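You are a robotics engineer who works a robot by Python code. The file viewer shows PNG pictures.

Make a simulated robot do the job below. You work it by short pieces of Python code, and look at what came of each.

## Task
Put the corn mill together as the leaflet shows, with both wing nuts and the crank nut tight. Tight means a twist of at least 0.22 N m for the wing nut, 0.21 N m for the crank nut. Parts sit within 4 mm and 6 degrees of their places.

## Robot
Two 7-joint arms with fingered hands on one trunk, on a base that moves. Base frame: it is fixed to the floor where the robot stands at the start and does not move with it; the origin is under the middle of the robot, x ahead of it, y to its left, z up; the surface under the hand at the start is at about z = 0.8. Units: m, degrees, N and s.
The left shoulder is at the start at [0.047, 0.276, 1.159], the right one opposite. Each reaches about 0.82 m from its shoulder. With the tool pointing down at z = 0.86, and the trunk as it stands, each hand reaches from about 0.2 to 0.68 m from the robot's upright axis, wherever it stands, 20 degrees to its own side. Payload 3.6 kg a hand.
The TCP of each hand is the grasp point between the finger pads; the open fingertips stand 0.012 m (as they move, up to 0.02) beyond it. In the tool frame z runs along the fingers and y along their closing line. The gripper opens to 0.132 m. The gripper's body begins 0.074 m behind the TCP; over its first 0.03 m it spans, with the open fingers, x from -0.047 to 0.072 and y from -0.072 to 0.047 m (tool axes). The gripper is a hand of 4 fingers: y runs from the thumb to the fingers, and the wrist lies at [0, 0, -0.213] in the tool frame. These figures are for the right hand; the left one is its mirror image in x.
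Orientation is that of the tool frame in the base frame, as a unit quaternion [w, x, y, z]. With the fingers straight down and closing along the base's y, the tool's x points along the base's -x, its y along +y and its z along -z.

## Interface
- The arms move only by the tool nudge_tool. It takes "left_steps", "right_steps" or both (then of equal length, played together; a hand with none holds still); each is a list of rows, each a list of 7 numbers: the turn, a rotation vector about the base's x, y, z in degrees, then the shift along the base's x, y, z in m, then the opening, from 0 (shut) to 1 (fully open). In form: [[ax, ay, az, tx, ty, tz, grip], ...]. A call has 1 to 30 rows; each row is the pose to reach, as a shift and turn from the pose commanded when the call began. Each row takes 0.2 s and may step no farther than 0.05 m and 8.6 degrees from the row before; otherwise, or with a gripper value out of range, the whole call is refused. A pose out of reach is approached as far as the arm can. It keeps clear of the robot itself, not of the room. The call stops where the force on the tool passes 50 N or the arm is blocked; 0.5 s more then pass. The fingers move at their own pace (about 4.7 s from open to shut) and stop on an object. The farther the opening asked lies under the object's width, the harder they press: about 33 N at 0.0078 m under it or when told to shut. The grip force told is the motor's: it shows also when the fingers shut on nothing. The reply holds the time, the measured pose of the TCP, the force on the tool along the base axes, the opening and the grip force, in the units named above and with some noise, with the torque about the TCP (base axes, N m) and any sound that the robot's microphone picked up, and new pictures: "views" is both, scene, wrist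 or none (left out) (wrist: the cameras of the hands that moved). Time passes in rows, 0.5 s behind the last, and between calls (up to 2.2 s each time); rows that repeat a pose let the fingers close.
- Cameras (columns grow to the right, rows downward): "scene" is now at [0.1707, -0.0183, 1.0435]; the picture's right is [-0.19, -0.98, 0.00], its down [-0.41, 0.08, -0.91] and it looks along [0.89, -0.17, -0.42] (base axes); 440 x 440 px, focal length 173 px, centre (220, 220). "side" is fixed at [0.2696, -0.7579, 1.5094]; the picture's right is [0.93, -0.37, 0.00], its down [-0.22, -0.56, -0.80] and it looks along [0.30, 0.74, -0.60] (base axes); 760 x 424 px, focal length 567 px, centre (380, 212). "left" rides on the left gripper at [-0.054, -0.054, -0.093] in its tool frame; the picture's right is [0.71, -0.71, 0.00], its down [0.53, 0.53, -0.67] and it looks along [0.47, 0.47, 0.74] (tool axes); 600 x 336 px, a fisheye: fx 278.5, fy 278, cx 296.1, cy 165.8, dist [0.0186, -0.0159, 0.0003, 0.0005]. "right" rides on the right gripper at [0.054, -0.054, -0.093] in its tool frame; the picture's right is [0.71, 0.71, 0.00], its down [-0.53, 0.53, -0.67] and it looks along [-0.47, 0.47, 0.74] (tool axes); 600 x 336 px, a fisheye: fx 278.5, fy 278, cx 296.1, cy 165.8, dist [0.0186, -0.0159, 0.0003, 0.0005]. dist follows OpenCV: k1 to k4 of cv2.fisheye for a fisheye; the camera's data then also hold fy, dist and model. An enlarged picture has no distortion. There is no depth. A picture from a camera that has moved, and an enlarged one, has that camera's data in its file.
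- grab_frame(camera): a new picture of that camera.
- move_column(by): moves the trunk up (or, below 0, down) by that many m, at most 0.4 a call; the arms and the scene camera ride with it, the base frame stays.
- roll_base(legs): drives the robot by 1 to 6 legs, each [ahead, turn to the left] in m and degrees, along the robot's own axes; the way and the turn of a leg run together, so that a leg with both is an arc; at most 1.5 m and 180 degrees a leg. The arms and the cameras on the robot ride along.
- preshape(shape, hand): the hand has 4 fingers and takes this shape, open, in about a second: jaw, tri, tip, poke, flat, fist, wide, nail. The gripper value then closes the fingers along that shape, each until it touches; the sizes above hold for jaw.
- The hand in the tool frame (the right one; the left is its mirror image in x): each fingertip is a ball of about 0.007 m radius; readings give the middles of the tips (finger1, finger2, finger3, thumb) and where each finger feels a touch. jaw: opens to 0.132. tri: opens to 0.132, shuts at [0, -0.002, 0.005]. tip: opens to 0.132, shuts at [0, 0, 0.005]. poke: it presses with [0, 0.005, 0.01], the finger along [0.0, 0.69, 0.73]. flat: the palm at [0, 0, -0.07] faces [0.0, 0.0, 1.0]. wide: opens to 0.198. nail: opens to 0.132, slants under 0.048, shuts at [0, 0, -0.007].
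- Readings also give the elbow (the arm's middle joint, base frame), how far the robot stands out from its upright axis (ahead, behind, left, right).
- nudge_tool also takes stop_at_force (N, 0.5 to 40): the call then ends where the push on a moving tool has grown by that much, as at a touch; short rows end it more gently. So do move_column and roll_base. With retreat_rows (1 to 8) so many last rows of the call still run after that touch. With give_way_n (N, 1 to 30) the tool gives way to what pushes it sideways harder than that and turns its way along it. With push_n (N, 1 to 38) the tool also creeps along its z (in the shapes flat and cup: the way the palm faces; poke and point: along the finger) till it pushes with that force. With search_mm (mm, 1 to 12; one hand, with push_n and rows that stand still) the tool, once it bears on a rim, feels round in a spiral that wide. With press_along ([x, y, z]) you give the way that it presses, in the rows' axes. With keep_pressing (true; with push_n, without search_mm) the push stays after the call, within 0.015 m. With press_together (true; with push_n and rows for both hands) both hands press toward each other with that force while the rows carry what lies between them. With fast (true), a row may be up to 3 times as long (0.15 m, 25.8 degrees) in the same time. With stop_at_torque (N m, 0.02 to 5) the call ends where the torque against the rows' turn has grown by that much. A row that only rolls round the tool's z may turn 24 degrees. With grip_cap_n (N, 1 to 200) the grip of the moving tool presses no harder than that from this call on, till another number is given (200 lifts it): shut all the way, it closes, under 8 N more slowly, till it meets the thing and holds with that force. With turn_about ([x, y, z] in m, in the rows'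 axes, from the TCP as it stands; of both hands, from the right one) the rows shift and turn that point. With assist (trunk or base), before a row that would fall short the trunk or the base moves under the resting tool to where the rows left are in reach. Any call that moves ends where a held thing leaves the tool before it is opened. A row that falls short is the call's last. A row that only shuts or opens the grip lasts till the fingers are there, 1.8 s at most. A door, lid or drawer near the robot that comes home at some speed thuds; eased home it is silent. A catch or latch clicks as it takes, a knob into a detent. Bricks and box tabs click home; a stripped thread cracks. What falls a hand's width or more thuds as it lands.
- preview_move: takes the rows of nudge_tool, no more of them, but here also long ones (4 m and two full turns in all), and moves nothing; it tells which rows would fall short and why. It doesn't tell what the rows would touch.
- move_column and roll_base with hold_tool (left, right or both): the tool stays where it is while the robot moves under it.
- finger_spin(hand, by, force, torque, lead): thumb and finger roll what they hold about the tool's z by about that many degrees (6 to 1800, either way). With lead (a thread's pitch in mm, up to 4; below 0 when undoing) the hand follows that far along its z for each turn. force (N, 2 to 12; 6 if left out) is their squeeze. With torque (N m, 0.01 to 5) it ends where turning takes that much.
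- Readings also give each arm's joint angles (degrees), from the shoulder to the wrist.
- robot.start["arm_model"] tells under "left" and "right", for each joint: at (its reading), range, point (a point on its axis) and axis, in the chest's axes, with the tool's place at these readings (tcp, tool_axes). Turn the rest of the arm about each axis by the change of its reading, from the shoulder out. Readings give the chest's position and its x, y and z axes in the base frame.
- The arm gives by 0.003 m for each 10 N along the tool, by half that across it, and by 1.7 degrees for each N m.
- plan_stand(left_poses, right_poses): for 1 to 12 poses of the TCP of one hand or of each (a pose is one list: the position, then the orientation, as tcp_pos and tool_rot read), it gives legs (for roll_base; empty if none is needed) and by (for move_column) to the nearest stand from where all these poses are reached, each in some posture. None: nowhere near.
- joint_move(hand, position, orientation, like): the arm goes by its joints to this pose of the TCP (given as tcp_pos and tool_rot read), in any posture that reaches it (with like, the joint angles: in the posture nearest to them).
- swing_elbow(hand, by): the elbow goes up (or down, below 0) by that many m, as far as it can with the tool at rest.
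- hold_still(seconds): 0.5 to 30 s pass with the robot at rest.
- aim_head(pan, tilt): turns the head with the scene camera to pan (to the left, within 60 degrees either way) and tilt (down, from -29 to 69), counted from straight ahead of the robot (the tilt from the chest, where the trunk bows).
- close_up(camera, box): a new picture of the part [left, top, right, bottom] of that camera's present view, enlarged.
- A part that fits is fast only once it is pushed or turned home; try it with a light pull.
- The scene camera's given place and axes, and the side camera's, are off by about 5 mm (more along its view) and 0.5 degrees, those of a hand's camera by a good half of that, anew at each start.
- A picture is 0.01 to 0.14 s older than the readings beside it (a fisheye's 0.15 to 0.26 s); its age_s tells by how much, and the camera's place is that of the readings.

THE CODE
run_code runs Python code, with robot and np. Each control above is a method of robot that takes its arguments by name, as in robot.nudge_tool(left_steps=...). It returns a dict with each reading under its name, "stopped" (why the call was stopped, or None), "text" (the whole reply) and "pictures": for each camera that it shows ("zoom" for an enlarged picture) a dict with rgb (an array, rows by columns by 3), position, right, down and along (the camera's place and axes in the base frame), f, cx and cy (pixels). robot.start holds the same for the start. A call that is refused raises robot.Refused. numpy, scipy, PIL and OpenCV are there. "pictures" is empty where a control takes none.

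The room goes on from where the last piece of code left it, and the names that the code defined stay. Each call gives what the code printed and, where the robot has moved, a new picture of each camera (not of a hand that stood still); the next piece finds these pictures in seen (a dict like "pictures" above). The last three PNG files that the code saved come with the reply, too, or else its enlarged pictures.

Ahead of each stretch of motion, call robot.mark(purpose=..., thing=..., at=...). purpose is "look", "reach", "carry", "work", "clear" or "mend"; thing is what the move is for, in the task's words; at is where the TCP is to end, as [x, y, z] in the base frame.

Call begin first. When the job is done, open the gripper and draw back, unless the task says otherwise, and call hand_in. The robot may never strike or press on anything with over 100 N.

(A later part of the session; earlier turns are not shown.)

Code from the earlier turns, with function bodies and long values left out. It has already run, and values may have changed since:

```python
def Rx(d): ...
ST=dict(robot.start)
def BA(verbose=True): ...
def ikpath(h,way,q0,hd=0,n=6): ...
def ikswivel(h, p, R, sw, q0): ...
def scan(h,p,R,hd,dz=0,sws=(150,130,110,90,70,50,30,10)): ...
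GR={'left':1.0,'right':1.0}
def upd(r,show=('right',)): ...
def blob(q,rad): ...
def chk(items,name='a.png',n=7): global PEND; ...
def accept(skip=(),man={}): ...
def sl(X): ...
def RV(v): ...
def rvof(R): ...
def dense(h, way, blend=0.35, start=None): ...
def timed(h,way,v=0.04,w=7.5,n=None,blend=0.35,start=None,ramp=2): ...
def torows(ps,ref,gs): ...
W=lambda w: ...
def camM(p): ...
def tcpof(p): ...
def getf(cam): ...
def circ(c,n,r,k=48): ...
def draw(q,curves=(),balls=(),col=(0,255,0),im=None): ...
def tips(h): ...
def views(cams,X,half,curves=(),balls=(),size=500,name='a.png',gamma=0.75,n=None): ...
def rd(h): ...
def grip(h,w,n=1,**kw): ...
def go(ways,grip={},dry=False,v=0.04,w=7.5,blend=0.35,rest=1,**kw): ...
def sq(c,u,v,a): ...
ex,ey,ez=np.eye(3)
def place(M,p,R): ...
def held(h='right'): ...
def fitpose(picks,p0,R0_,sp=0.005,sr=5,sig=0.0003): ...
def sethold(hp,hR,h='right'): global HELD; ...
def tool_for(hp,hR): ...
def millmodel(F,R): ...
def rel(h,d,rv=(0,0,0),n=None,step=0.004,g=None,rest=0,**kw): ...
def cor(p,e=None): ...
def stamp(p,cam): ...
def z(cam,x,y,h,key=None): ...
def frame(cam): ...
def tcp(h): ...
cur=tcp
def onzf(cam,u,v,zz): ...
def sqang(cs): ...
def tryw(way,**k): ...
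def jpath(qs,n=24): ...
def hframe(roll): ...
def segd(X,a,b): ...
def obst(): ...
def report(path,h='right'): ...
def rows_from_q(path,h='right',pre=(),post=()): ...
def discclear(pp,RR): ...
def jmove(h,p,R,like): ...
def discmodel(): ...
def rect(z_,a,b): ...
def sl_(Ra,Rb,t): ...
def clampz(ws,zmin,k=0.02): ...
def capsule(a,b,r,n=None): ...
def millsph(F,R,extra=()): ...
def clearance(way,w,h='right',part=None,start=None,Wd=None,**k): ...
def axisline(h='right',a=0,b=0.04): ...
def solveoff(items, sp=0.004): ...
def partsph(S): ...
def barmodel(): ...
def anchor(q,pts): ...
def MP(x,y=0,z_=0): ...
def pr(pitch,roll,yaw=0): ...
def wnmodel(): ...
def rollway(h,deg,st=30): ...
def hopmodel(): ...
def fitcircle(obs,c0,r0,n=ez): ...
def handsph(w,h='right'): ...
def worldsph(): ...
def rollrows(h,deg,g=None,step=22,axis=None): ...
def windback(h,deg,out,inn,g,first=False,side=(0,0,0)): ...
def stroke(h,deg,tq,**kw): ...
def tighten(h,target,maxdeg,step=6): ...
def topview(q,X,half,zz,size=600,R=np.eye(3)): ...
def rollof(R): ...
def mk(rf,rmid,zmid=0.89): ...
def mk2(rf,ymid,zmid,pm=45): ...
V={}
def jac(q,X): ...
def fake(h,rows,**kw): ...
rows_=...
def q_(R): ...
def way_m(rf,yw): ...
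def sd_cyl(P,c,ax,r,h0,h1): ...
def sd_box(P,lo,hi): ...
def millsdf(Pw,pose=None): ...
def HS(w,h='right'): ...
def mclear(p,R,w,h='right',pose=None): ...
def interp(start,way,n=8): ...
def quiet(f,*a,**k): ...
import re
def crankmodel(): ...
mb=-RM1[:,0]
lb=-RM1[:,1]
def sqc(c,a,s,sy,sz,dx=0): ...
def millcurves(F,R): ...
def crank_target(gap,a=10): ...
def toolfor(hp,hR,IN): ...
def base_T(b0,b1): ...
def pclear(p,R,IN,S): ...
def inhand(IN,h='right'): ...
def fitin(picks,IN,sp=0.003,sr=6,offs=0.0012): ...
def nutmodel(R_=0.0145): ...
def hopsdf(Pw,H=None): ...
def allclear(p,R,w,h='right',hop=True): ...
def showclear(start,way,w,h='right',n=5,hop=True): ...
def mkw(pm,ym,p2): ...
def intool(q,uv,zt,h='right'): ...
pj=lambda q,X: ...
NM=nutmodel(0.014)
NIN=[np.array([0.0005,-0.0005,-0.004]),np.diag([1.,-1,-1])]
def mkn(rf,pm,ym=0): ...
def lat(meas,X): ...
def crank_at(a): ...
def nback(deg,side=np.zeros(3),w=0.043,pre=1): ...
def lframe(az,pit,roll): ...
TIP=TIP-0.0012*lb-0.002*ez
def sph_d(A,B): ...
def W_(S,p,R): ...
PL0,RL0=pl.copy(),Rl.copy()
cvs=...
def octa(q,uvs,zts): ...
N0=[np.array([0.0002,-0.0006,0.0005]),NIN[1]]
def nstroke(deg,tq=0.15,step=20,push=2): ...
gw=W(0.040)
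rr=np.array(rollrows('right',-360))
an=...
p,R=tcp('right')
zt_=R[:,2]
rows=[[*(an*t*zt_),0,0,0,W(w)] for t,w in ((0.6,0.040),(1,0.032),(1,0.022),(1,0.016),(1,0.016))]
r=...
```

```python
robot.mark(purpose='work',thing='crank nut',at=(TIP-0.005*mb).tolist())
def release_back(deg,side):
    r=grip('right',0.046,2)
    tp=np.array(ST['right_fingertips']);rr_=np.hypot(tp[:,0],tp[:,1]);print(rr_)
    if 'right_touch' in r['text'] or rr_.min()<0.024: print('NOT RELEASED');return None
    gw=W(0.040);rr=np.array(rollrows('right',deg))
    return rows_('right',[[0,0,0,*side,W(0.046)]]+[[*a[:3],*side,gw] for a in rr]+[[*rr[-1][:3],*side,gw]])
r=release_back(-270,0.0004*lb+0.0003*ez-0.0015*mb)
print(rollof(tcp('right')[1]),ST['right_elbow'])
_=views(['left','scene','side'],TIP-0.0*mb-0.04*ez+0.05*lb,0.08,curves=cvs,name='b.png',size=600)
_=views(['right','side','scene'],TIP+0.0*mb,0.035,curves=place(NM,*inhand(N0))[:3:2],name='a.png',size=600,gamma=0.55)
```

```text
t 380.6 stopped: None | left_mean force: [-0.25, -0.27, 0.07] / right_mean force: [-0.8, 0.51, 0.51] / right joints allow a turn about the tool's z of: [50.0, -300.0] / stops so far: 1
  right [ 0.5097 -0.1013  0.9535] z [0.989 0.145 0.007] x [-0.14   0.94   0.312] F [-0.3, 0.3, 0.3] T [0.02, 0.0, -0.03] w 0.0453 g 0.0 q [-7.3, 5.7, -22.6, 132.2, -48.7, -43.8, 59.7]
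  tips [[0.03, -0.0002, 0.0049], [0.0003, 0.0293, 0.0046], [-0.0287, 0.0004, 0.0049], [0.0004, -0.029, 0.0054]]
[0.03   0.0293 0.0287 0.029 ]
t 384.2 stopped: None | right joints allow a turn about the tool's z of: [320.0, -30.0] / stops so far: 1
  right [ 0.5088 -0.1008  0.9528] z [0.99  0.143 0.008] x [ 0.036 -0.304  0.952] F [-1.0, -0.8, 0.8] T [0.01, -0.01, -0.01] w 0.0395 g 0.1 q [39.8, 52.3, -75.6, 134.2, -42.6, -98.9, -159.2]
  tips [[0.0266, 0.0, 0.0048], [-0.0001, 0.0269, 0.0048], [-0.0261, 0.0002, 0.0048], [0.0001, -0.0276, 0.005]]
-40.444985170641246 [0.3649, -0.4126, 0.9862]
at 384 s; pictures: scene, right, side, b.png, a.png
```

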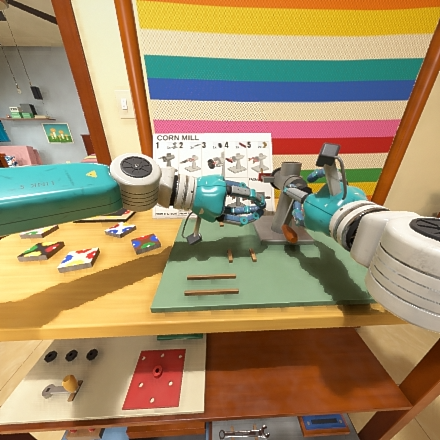

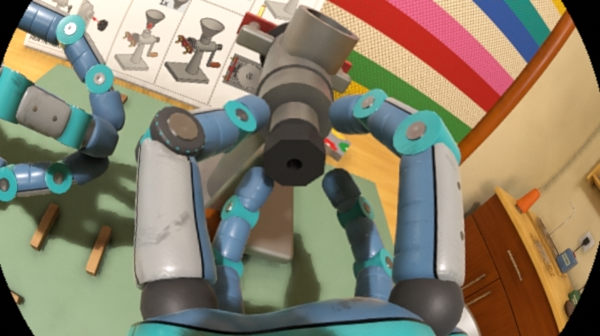

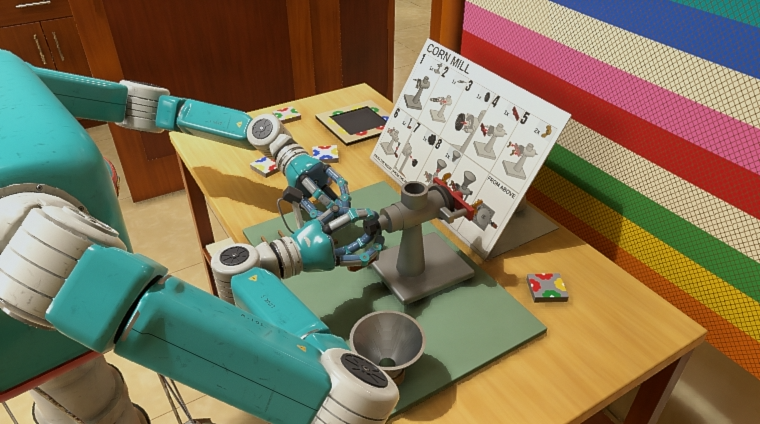

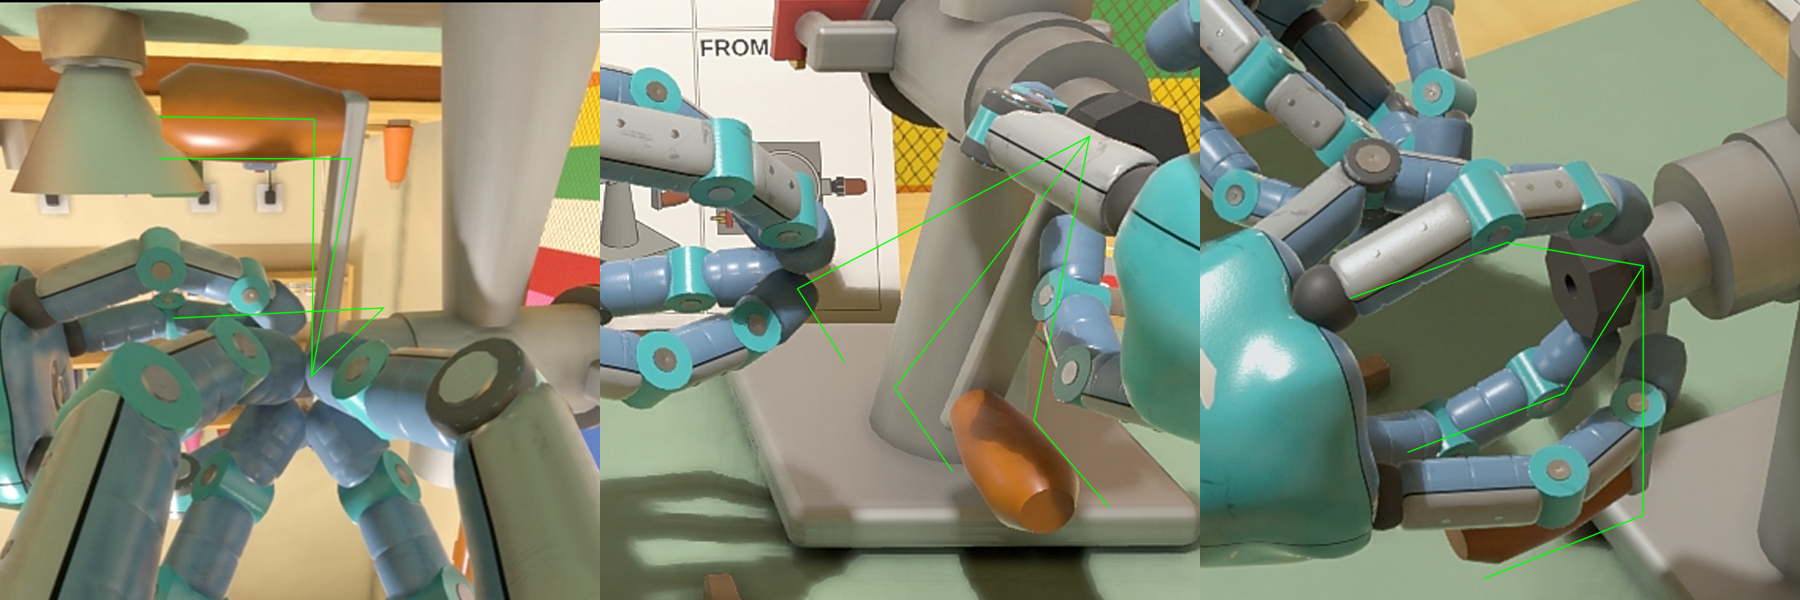

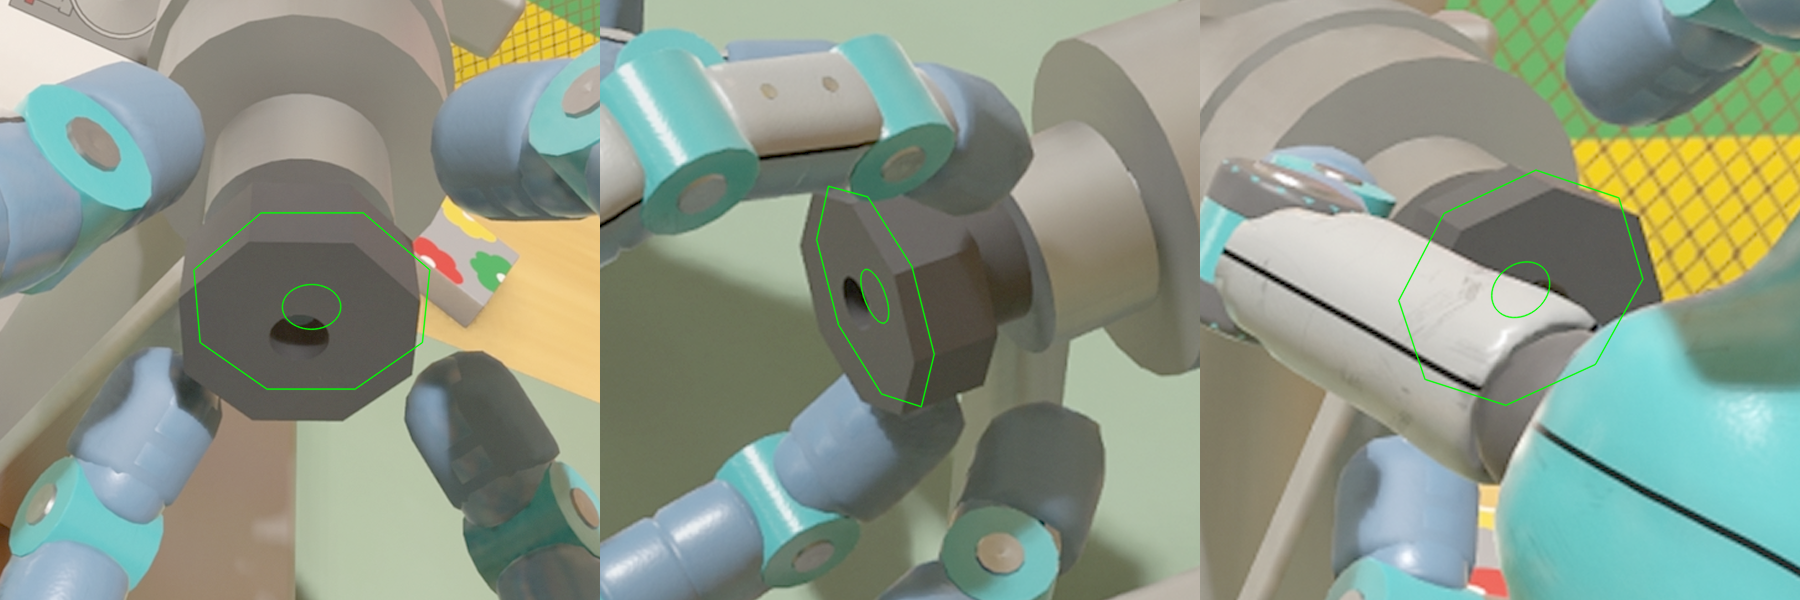

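```python
an=octa(V['right'],((243,242),(355,244),(419,302),(412,378),(343,421),(253,420),(185,375),(180,298)),(0,-0.002,-0.003,-0.004,-0.005))
# fingertip/knuckle check in the side view
p,R=tcp('right')
_=views(['side'],TIP+0.0*mb,0.035,curves=place(NM,*inhand([np.array([-0.001,-0.001,-0.0035]),NIN[1]]))[:3:2],balls=[(p+R@np.array(t),0.007) for t in ST['right_fingertips']],name='a.png',size=900,gamma=0.55)
```

```text
0 [-0.0039  0.0014] 0.01475 0.8
-0.002 [-0.0026  0.0002] 0.01443 0.8
-0.003 [-0.002  -0.0004] 0.01427 0.8
-0.004 [-0.0014 -0.0011] 0.01411 0.8
-0.005 [-0.0007 -0.0017] 0.01395 0.8
Traceback (most recent call last):
  File "code183", line 4, in <module>
    _=views(['side'],TIP+0.0*mb,0.035,curves=place(NM,*inhand([np.array([-0.001,-0.001,-0.0035]),NIN[1]]))[:3:2],balls=[(p+R@np.array(t),0.007) for t in ST['right_fingertips']],name='a.png',size=900,gamma=0.55)
  File "code24", line 34, in views
    q=crop(look(c,X,half*1.15),X,half,size,gamma=gamma);V[c]=q;ims.append(draw(q,curves,balls))
                                                                          ~~~~^^^^^^^^^^^^^^^^
  File "code24", line 23, in draw
    for cv_ in list(curves)+[circ(b,b-c['position'],0.007) for b in balls]:
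                                    ~^~~~~~~~~~~~~~
ValueError: setting an array element with a sequence. The requested array has an inhomogeneous shape after 1 dimensions. The detected shape was (2,) + inhomogeneous part.
at 384 s; pictures: 1455_zoom.png
```

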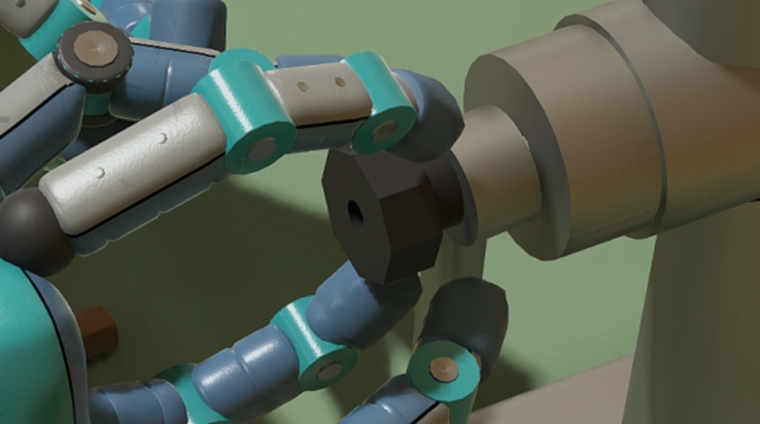

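```python
def regrip(dt,an=0):
    p,R=tcp('right');d=R@np.array(dt)
    rows=[[*(an*R[:,2]),*(d+f*mb),W(w)] for w,f in ((0.040,0),(0.035,0),(0.030,0),(0.026,0.0002),(0.021,0.0007),(0.016,0.0013),(0.016,0.0013))]
    return rows_('right',rows)
r=regrip((-0.0014,-0.0005,-0.0033))
if np.linalg.norm(ST['right_ft_force'])<7:
    r=nstroke(250,0.15,14,push=1.5)
print(rollof(tcp('right')[1]),ST['right_elbow'],ST['left_ft_force'],[l for l in r['text'].split('\n') if l.startswith('left_touch')])
_=views(['left','scene','side'],TIP-0.0*mb-0.04*ez+0.05*lb,0.08,curves=cvs,name='b.png',size=600)
_=views(['right','side'],TIP+0.008*mb,0.03,name='a.png',size=700,gamma=0.6)
```

```text
t 386.1 stopped: None | right_touch: [[0.0127, 0.0003, 0.0035], [-0.0005, 0.0126, 0.002], [-0.0122, 0.0002, 0.0022], [0.0001, -0.0136, 0.0021]] / right joints allow a turn about the tool's z of: [320.0, -30.0] / stops so far: 1
  right [ 0.5075 -0.1011  0.9502] z [0.989 0.144 0.008] x [ 0.037 -0.305  0.952] F [-0.4, 0.9, 0.9] T [0.01, 0.02, -0.03] w 0.03 g 33.0 q [39.6, 51.9, -75.8, 134.3, -43.0, -99.2, -159.4]
  tips [[0.0161, -0.0003, 0.0024], [0.0001, 0.0162, 0.0016], [-0.0155, 0.0001, 0.003], [-0.0001, -0.0173, 0.0027]]
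t 390.4 stopped: None | right_touch: [[0.0126, 0.0001, 0.0036], [-0.0001, 0.0115, 0.0023], [-0.0132, -0.0001, 0.0028], [-0.0001, -0.0124, 0.0028]] / right joints allow a turn about the tool's z of: [50.0, -280.0] / stops so far: 1
  right [ 0.5069 -0.0996  0.9528] z [0.99  0.14  0.008] x [-0.14   0.989 -0.037] F [-2.7, -0.8, 0.4] T [-0.01, 0.08, -0.01] w 0.0298 g 32.7 q [-7.0, 6.2, -23.6, 132.2, -50.0, -45.0, 40.5]
  tips [[0.0161, -0.0003, 0.0024], [0.0001, 0.0162, 0.0016], [-0.0155, 0.0001, 0.003], [-0.0001, -0.0173, 0.0027]]
-150.36883528907555 [0.107, -0.3028, 0.8249] [0.1, 0.5, -0.9] []
at 390 s; pictures: scene, right, side, b.png, a.png
```

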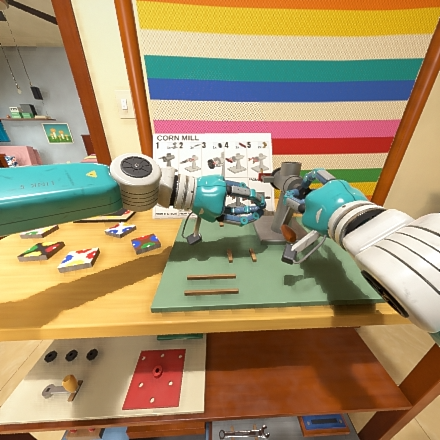

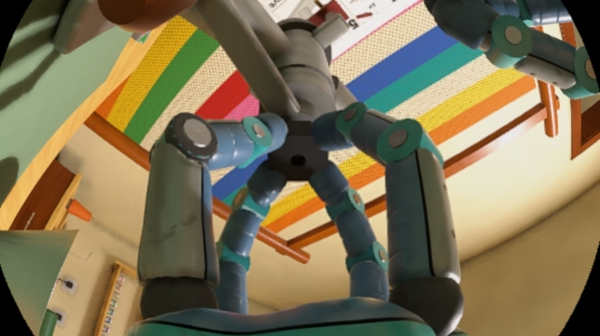

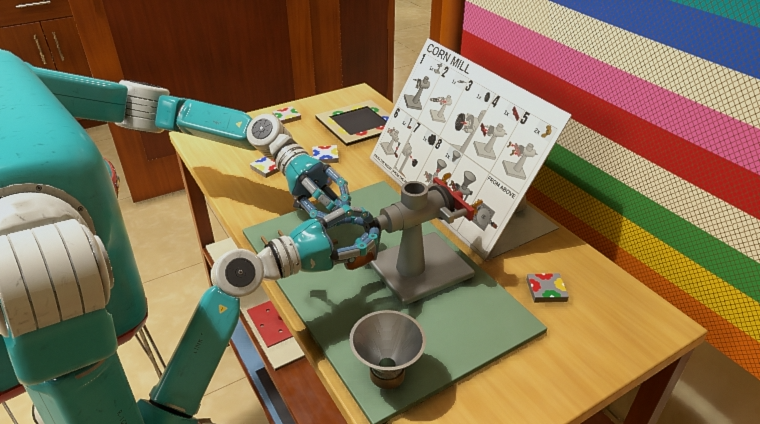

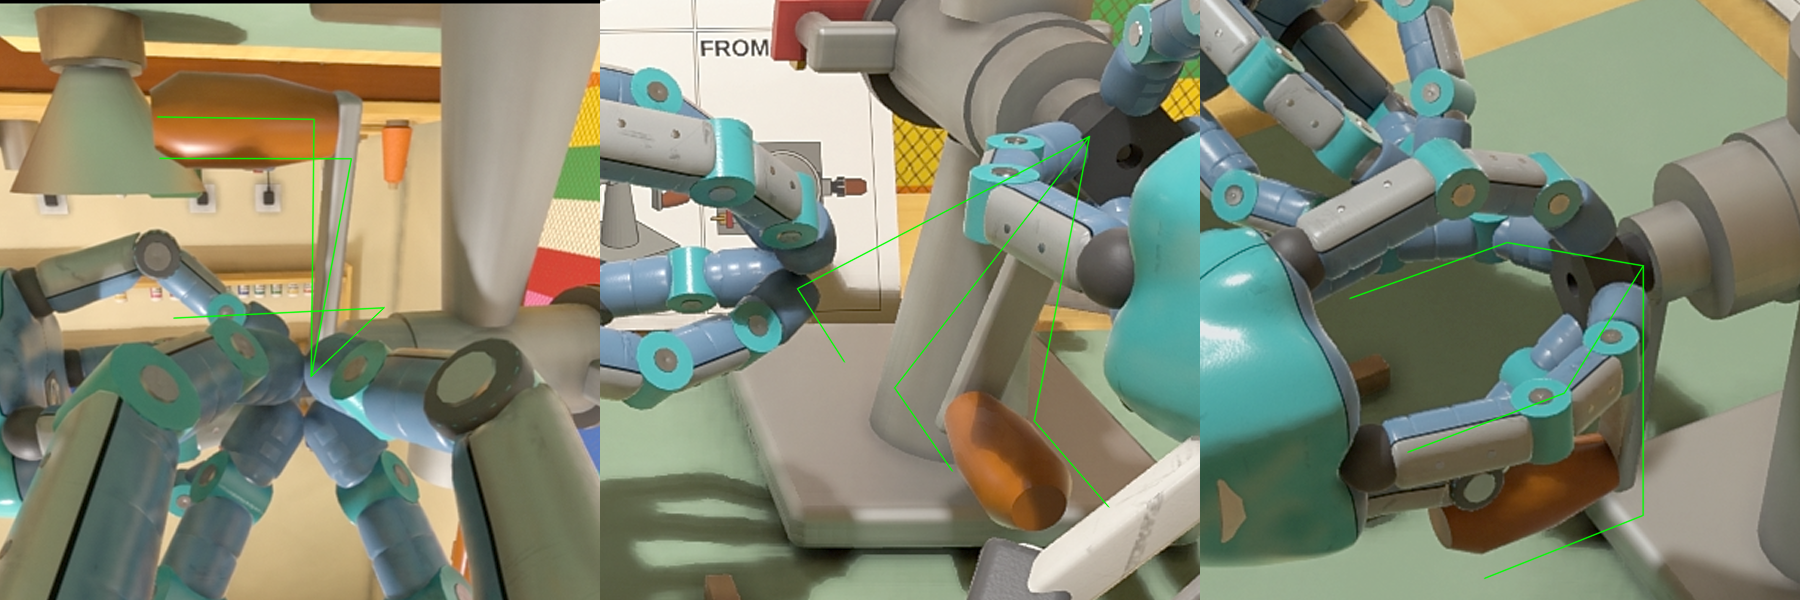

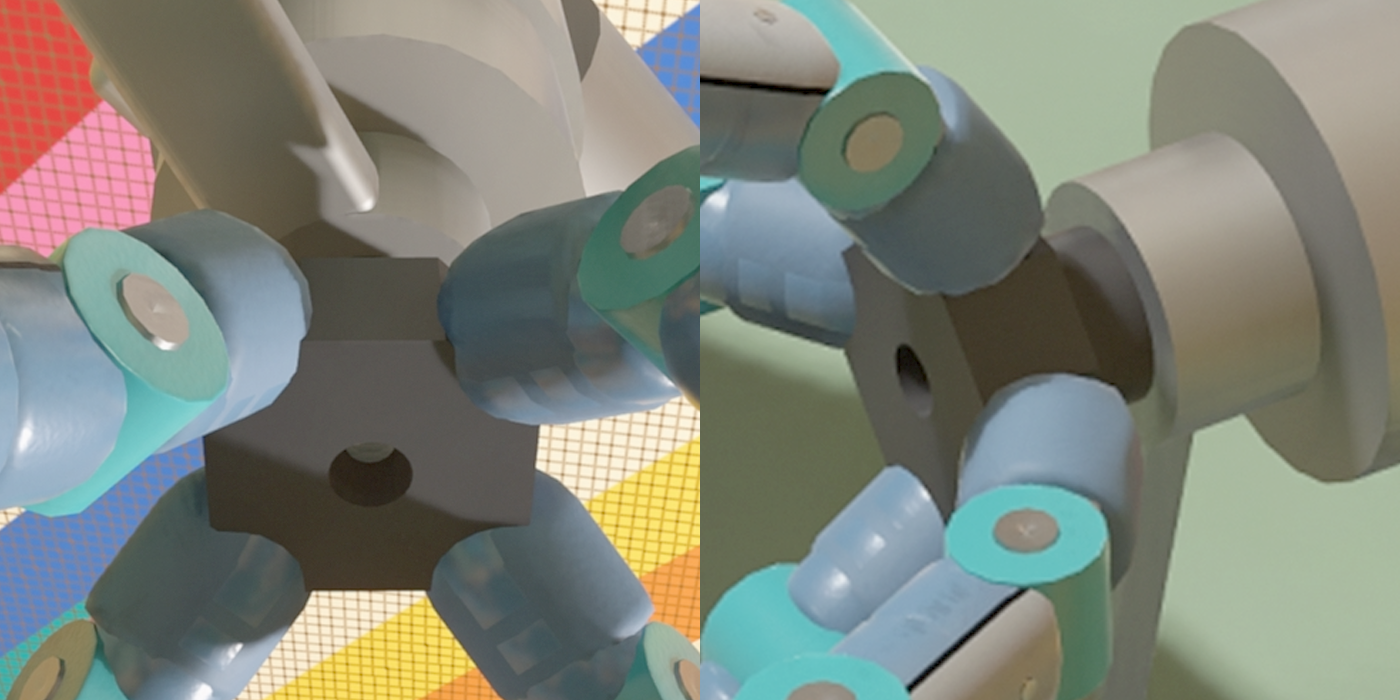

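```python
print(robot.preview_move(right_steps=rollrows('right',-270))['text'][:100])
r=release_back(-270,-0.0018*mb)
print(rollof(tcp('right')[1]),ST['right_elbow'])
_=views(['right'],TIP+0.0*mb,0.035,curves=place(NM,*inhand(N0))[:3:2],name='a.png',size=900,gamma=0.5)
```

```text
every row is in reach
right fingertips at the last pose, as now bent (base frame): [[0.513, -0.099, 
t 391.8 stopped: None | left_mean force: [0.12, -0.12, -0.07] / right_mean force: [-0.79, -0.04, 0.6] / right joints allow a turn about the tool's z of: [50.0, -280.0] / stops so far: 1
  right [ 0.5068 -0.0991  0.9507] z [0.99 0.14 0.01] x [-0.14   0.989 -0.039] F [0.5, -0.1, 0.2] T [0.01, -0.01, -0.02] w 0.0463 g 0.2 q [-7.0, 6.2, -23.6, 132.0, -50.2, -44.8, 40.7]
  tips [[0.0291, 0.0001, 0.0059], [0.0003, 0.0292, 0.0047], [-0.0293, -0.0003, 0.005], [0.0005, -0.0292, 0.0056]]
[0.0291 0.0292 0.0293 0.0292]
t 395.4 stopped: None | right joints allow a turn about the tool's z of: [360.0, -10.0] / stops so far: 1
  right [ 0.5048 -0.0995  0.9517] z [0.989 0.146 0.011] x [-0.017  0.041  0.999] F [0.9, 0.0, -0.4] T [-0.01, 0.03, 0.0] w 0.0396 g 0.0 q [49.5, 53.2, -86.5, 134.5, -39.4, -105.4, -172.8]
  tips [[0.0281, 0.0014, 0.0048], [-0.0002, 0.0258, 0.0047], [-0.0276, 0.0, 0.005], [0.0001, -0.0267, 0.004]]
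-60.721882896269875 [0.3899, -0.399, 1.0187]
at 395 s; pictures: scene, right, side, a.png
```

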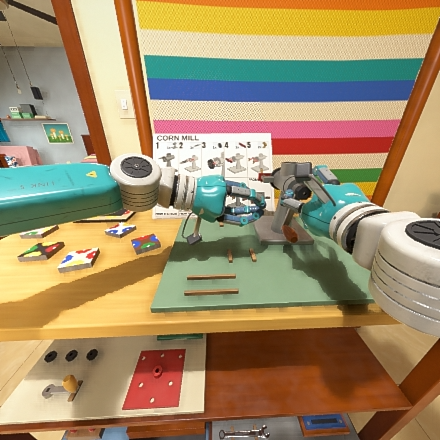

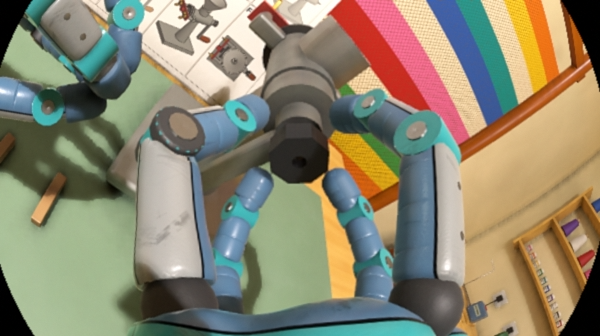

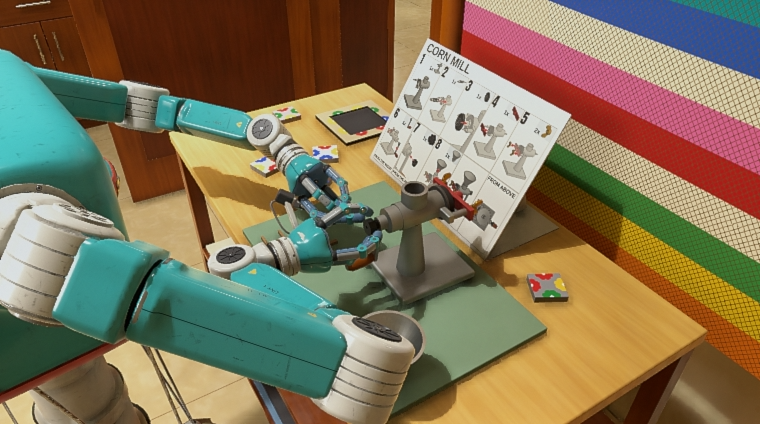

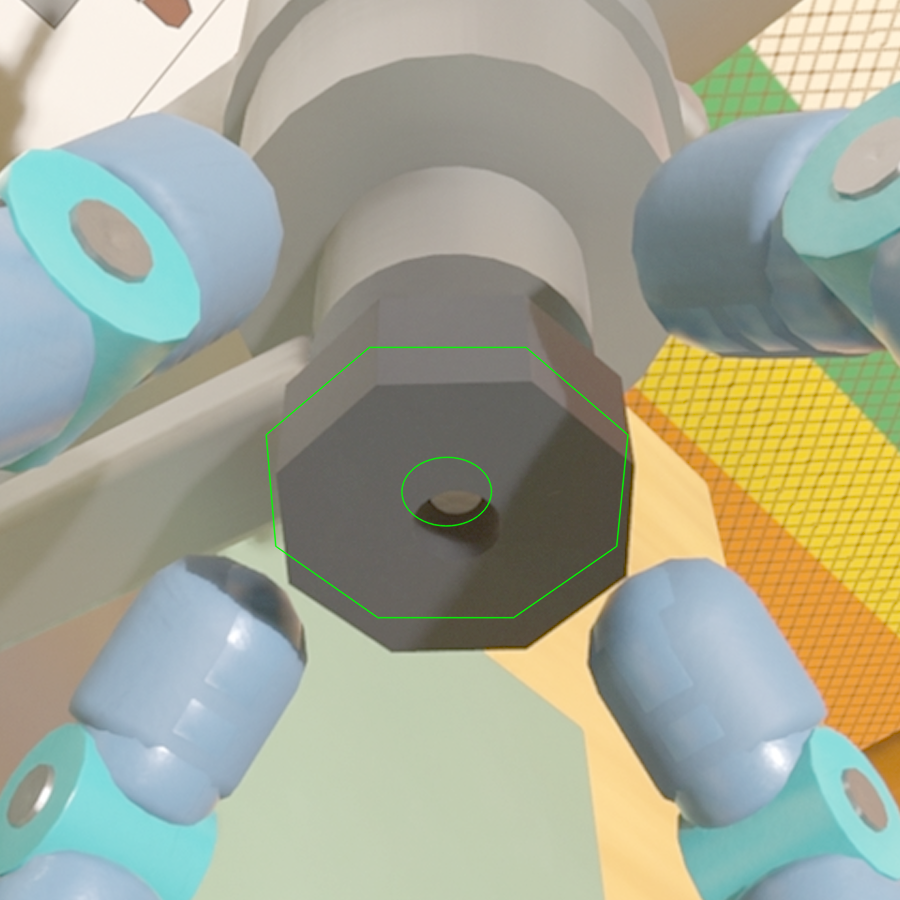

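```python
def octa2(q,uvs):
    zs=np.linspace(0.004,-0.01,57);rs=[]
    for zt in zs:
        cs=np.array([intool(q,uv,zt) for uv in uvs]) if zt==zs[0] or zt==zs[-1] else None
        if cs is not None: rs.append(cs)
    A,B=rs;ra,rb=[np.linalg.norm(c-c.mean(0),axis=1).mean() for c in rs];t=(0.0141-ra)/(rb-ra);cs=A+(B-A)*t;c0=cs.mean(0);cs=cs-c0
    return c0,np.degrees(np.angle(np.exp(8j*np.arctan2(cs[:,1],cs[:,0])).mean()*-1))/8
c0,an=octa2(V['right'],((376,385),(532,382),(634,466),(628,576),(527,648),(391,651),(289,583),(276,473)));print(c0,an)
dt=(c0-np.array([0.0002,-0.0005,-0.0008]))*0.8;print(dt)
if np.abs(dt).max()<0.003:
    r=regrip(dt,an)
    if np.linalg.norm(ST['right_ft_force'])<7:
        r=nstroke(285,0.15,12,push=1.5)
    print(rollof(tcp('right')[1]),ST['right_elbow'],ST['left_ft_force'],[l for l in r['text'].split('\n') if l.startswith('left_touch')])
    _=views(['left','scene','side'],TIP-0.0*mb-0.04*ez+0.05*lb,0.08,curves=cvs,name='b.png',size=600)
    _=views(['right','side'],TIP+0.008*mb,0.03,name='a.png',size=700,gamma=0.6)
```

```text
[-0.0011  0.0017 -0.0003] -1.4923282004233884
[-0.001   0.0018  0.0004]
t 397.3 stopped: None | right_touch: [[0.0127, 0.0003, 0.0029], [0.0001, 0.0116, 0.0014], [-0.0128, 0.0004, 0.0019], [0.0009, -0.0137, 0.0028]] / right joints allow a turn about the tool's z of: [360.0, -10.0] / stops so far: 1
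  right [ 0.5076 -0.1     0.951 ] z [0.989 0.147 0.017] x [-0.027  0.061  0.998] F [0.8, 1.3, 1.9] T [-0.01, 0.01, 0.03] w 0.03 g 33.2 q [51.0, 53.4, -88.5, 134.0, -39.1, -105.9, -172.4]
  tips [[0.0172, 0.0, 0.0024], [0.0001, 0.0147, 0.0016], [-0.0156, -0.0008, 0.0026], [-0.0003, -0.0164, 0.0024]]
t 401.1 stopped: stopped in row 16 (right hand): the torque grew by the amount asked; the commanded pose is now the measured one | right_touch: [[0.0128, 0.0004, 0.0033], [0.0009, 0.0123, 0.0007], [-0.0129, 0.0004, 0.0033], [-0.0009, -0.0139, 0.0028]] / right joints allow a turn about the tool's z of: [190.0, -180.0] / stops so far: 1 / stopped in row 16 (right hand): the torque grew by the amount asked; the commanded pose is now the measured one
  right [ 0.5078 -0.0994  0.9509] z [0.989 0.148 0.014] x [ 0.043 -0.193 -0.98 ] F [-0.8, 0.6, 1.5] T [-0.06, 0.04, -0.07] w 0.03 g 33.1 q [13.1, 37.8, -46.8, 132.9, -51.3, -76.0, -28.9]
  tips [[0.0171, -0.0002, 0.0016], [0.0001, 0.0147, 0.0016], [-0.0164, 0.0, 0.0029], [-0.0003, -0.0164, 0.0024]]
110.3428312104365 [0.2545, -0.4095, 0.8894] [0.6, -0.6, 0.3] []
at 401 s; pictures: scene, right, side, b.png, a.png
```

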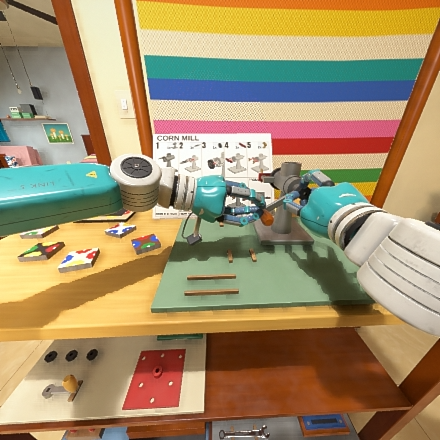

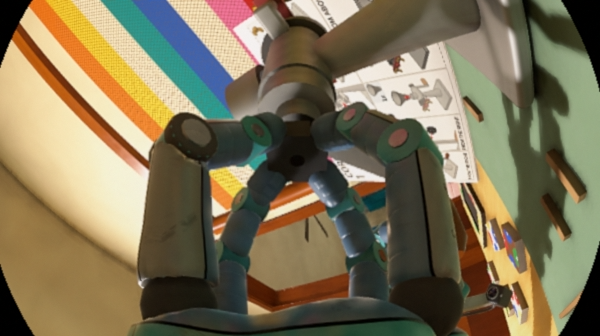

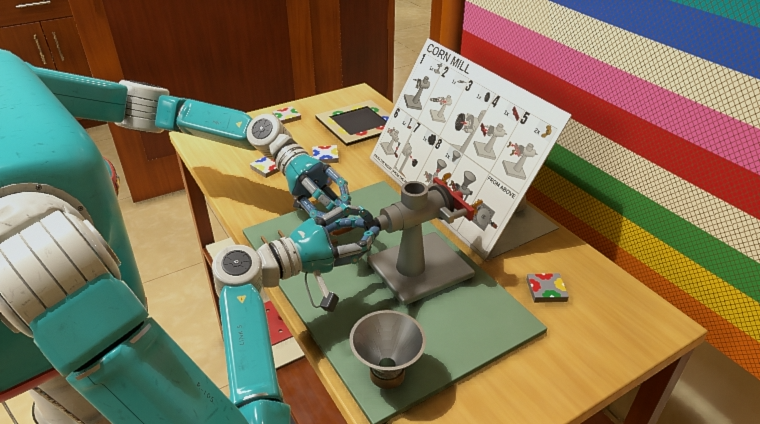

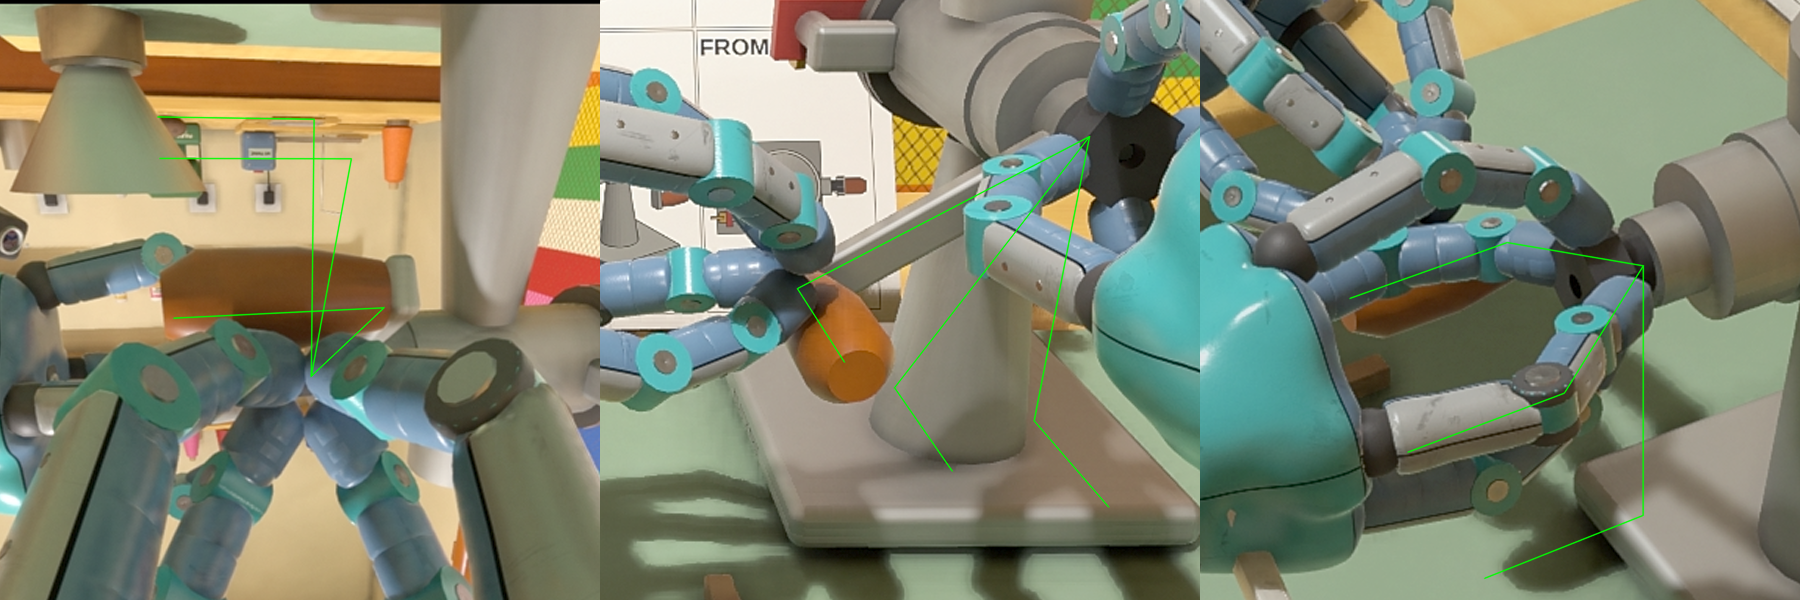

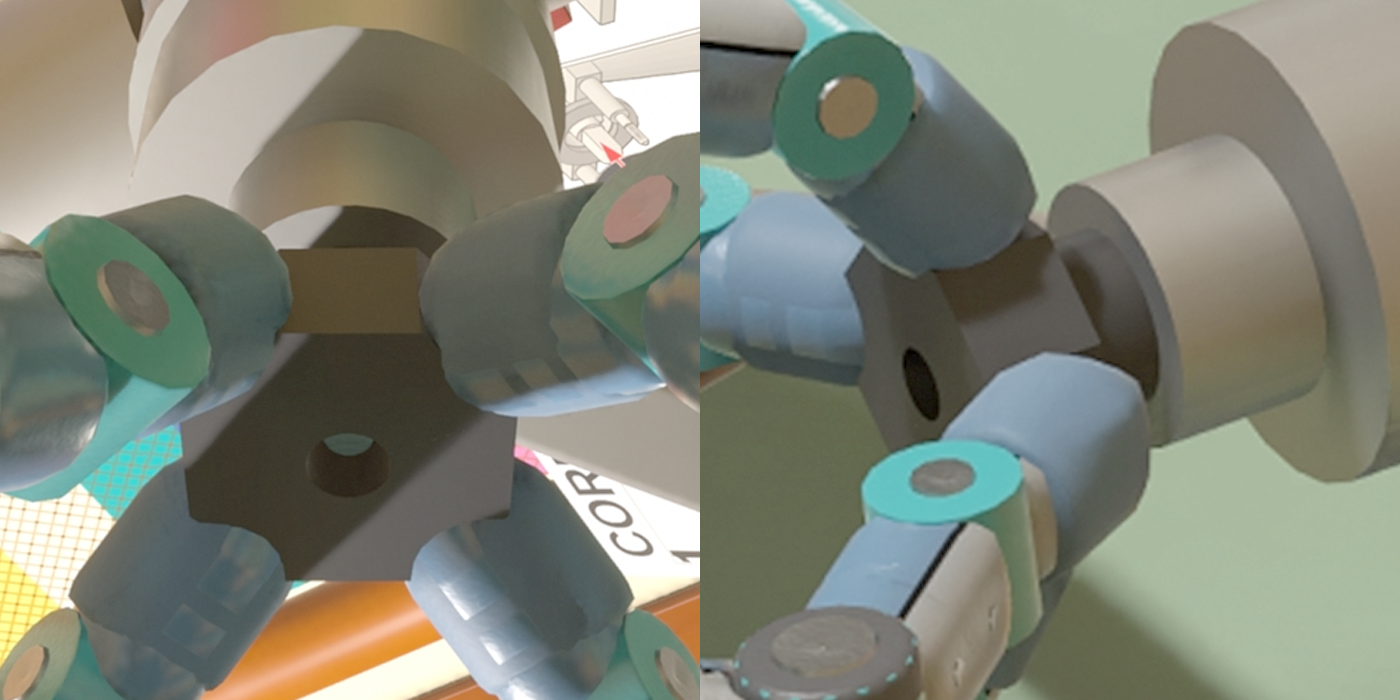

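```python
TQ=[];deg=0
for st_ in (6,6,4,3,3,3,3,3,3):
    p,R=tcp('right');g=GR['right'];zt_=R[:,2]
    r=robot.nudge_tool(right_steps=[[*(st_*zt_),0,0,0,g]]);quiet(upd,r);deg+=st_
    T_=-np.array(r['right_ft_torque'])@zt_;TQ.append((deg,T_))
    print(deg,round(T_,3),r['right_ft_force'],'L',r['left_ft_force'],r['stopped'],[l for l in r['text'].split('\n') if 'sound' in l or 'crack' in l or l.startswith('left_touch')])
    if r['stopped'] or T_>0.36 or (len(TQ)>=2 and np.mean([t for _,t in TQ[-2:]])>0.29):break
_=views(['left','scene','right'],TIP-0.0*mb-0.02*ez+0.03*lb,0.07,name='b.png',size=600)
```

```text
6 0.238 [1.3, 4.0, 1.9] L [-0.6, 1.4, 1.3] None ['left_touch: [[-0.008, -0.0033, 0.0102], -, -, -]']
12 0.494 [1.8, -0.2, 3.8] L [-1.3, 2.8, 2.8] None ['left_touch: [[-0.0056, -0.0033, 0.0097], -, -, [-0.0023, -0.0074, 0.0096]]']
at 402 s; pictures: scene, right, side, b.png
```

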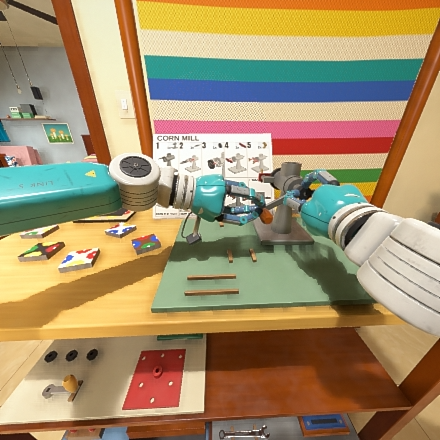

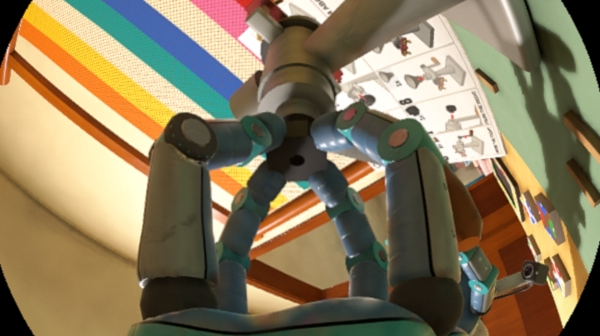

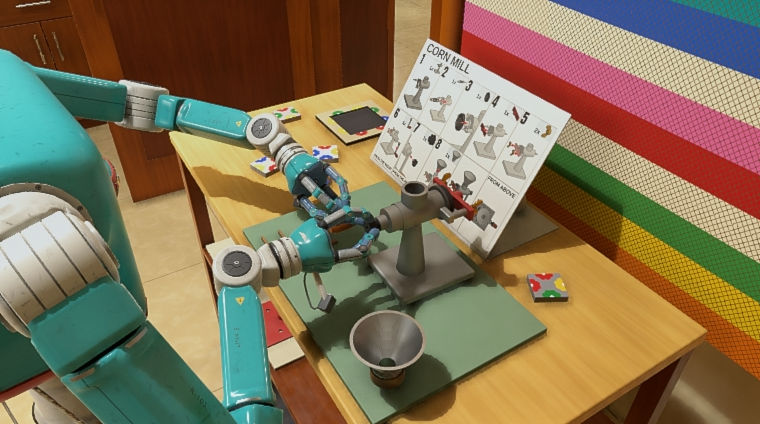

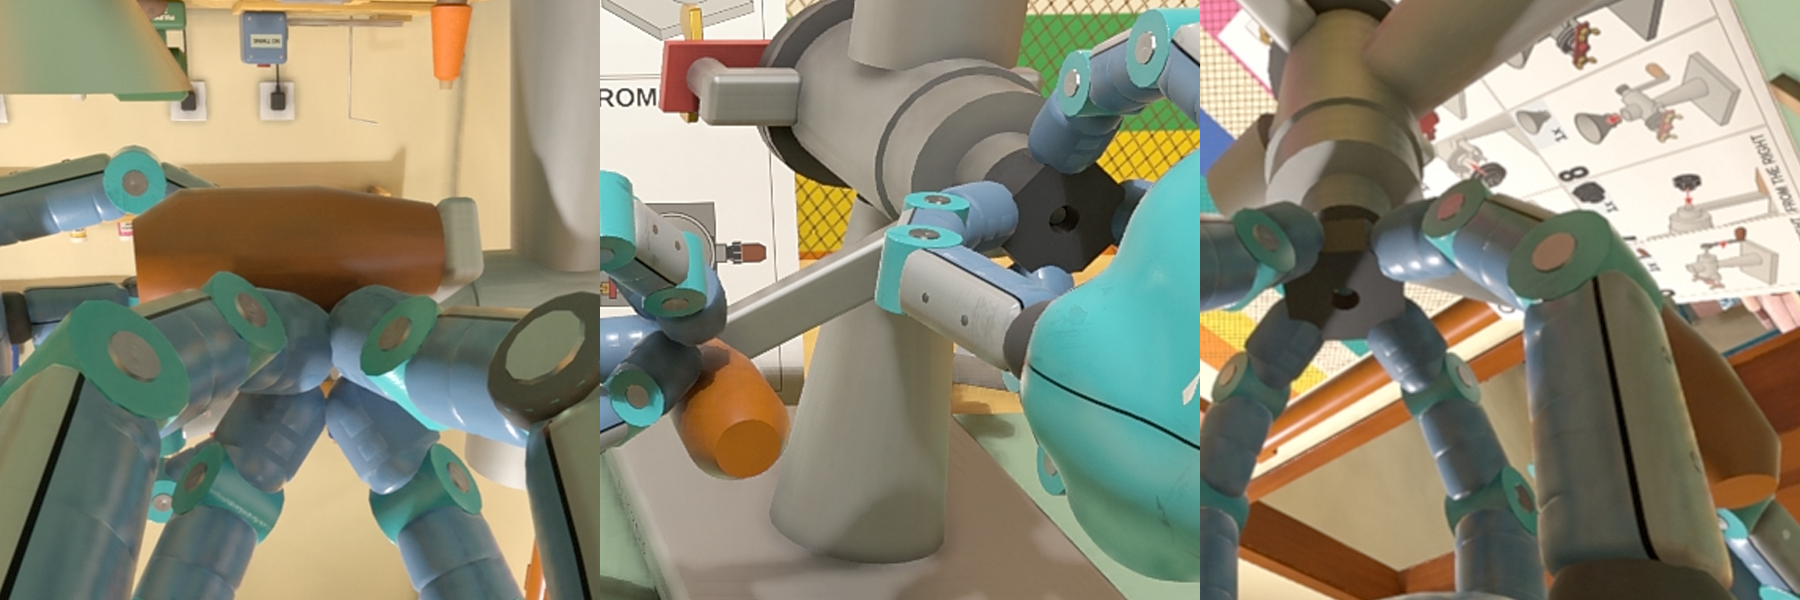

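```python
print([l for l in ST['text'].split('\n') if not re.match(r'(left|right)_',l)])
p,R=tcp('right');g=GR['right'];ecc=R@np.r_[NIN[0][:2],0]
_=views(['scene'],TIP-0.0*mb-0.04*ez+0.05*lb,0.08,name='b.png',size=600)
pl,Rl=cur('left');N=20
c1=pl-0.14*Rl[:,2]+0.02*ez
L_rows=[];R_rows=[]
for i in range(N):
    u=min(1,(i+1)/N);s=u*u*(3-2*u)
    P=(1-s)**2*pl+2*s*(1-s)*c1+s*s*PL0
    L_rows.append([*rvof(sl_(Rl,RL0,s)@Rl.T),*(P-pl),W(0.005) if i<2 else 1.0])
    u=min(1,(i+1)/13);s=u*u*(3-2*u);rv=-63*s*R[:,2]
    R_rows.append([*rv,*(ecc-RV(rv)@ecc),g])
t=robot.preview_move(left_steps=L_rows,right_steps=R_rows)['text'];print(t[:100])
if t.startswith('every'):
    robot.mark(purpose='clear',thing='crank',at=PL0.tolist())
    r=robot.nudge_tool(left_steps=np.array(L_rows).tolist(),right_steps=np.array(R_rows).tolist());GR.update(left=1.0);upd(r,('right','left'))
    print(rollof(tcp('right')[1]),ST['right_elbow'],ST['left_elbow'])
    _=views(['left','scene','side'],TIP+0.01*mb-0.04*ez,0.07,curves=cvs[:1],name='b.png',size=600)
    _=views(['left','side'],TIP+0.015*mb,0.025,name='a.png',size=700)
```

```text
['t: 402.2', "right joints allow a turn about the tool's z of: [170.0, -200.0]", 'trunk travel left (down, up): [-0.414, 0.262]', 'robot x, y, heading: [0.0065, -0.0173, 18.8]', 'stands out: [0.515, 0.25, 0.376, 0.52]', 'chest position: [0.0102, -0.0137, 1.1373]', 'chest axes: [[0.9473, 0.3187, -0.0329], [-0.3189, 0.9478, -0.0004], [0.0311, 0.0109, 0.9995]]', 'head pan, tilt: [-11.0, 25.0]', 'stops so far: 1']
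every row is in reach
left fingertips at the last pose, as now bent (base frame): [[0.39, 0.33, 1.04
t 407.4 stopped: None | right_touch: [[0.0128, -0.0003, 0.0026], [0.0006, 0.0123, 0.0024], [-0.0129, 0.0001, 0.0026], [-0.0005, -0.0144, 0.0023]] / left joints allow a turn about the tool's z of: [270.0, -80.0] / right joints allow a turn about the tool's z of: [240.0, -130.0] / stops so far: 1
  right [ 0.5078 -0.1007  0.9513] z [0.988 0.152 0.009] x [ 0.139 -0.876 -0.462] F [-2.0, 2.4, -0.2] T [0.05, 0.02, -0.01] w 0.03 g 33.1 q [22.1, 45.1, -56.7, 133.4, -48.6, -85.0, -72.1]
  left [0.3947 0.3279 1.05  ] z [ 0.1   -0.326 -0.94 ] x [ 0.871 -0.427  0.241] F [-0.9, 0.4, 1.0] T [0.0, -0.01, 0.04] w 0.1319 g 0.1 q [91.5, 65.6, -73.0, 95.9, -63.7, 78.6, 92.8]
59.235164658027266 [0.3002, -0.421, 0.9237] [0.1143, 0.5254, 1.2258]
at 407 s; pictures: scene, right, left, side, b.png, a.png
```

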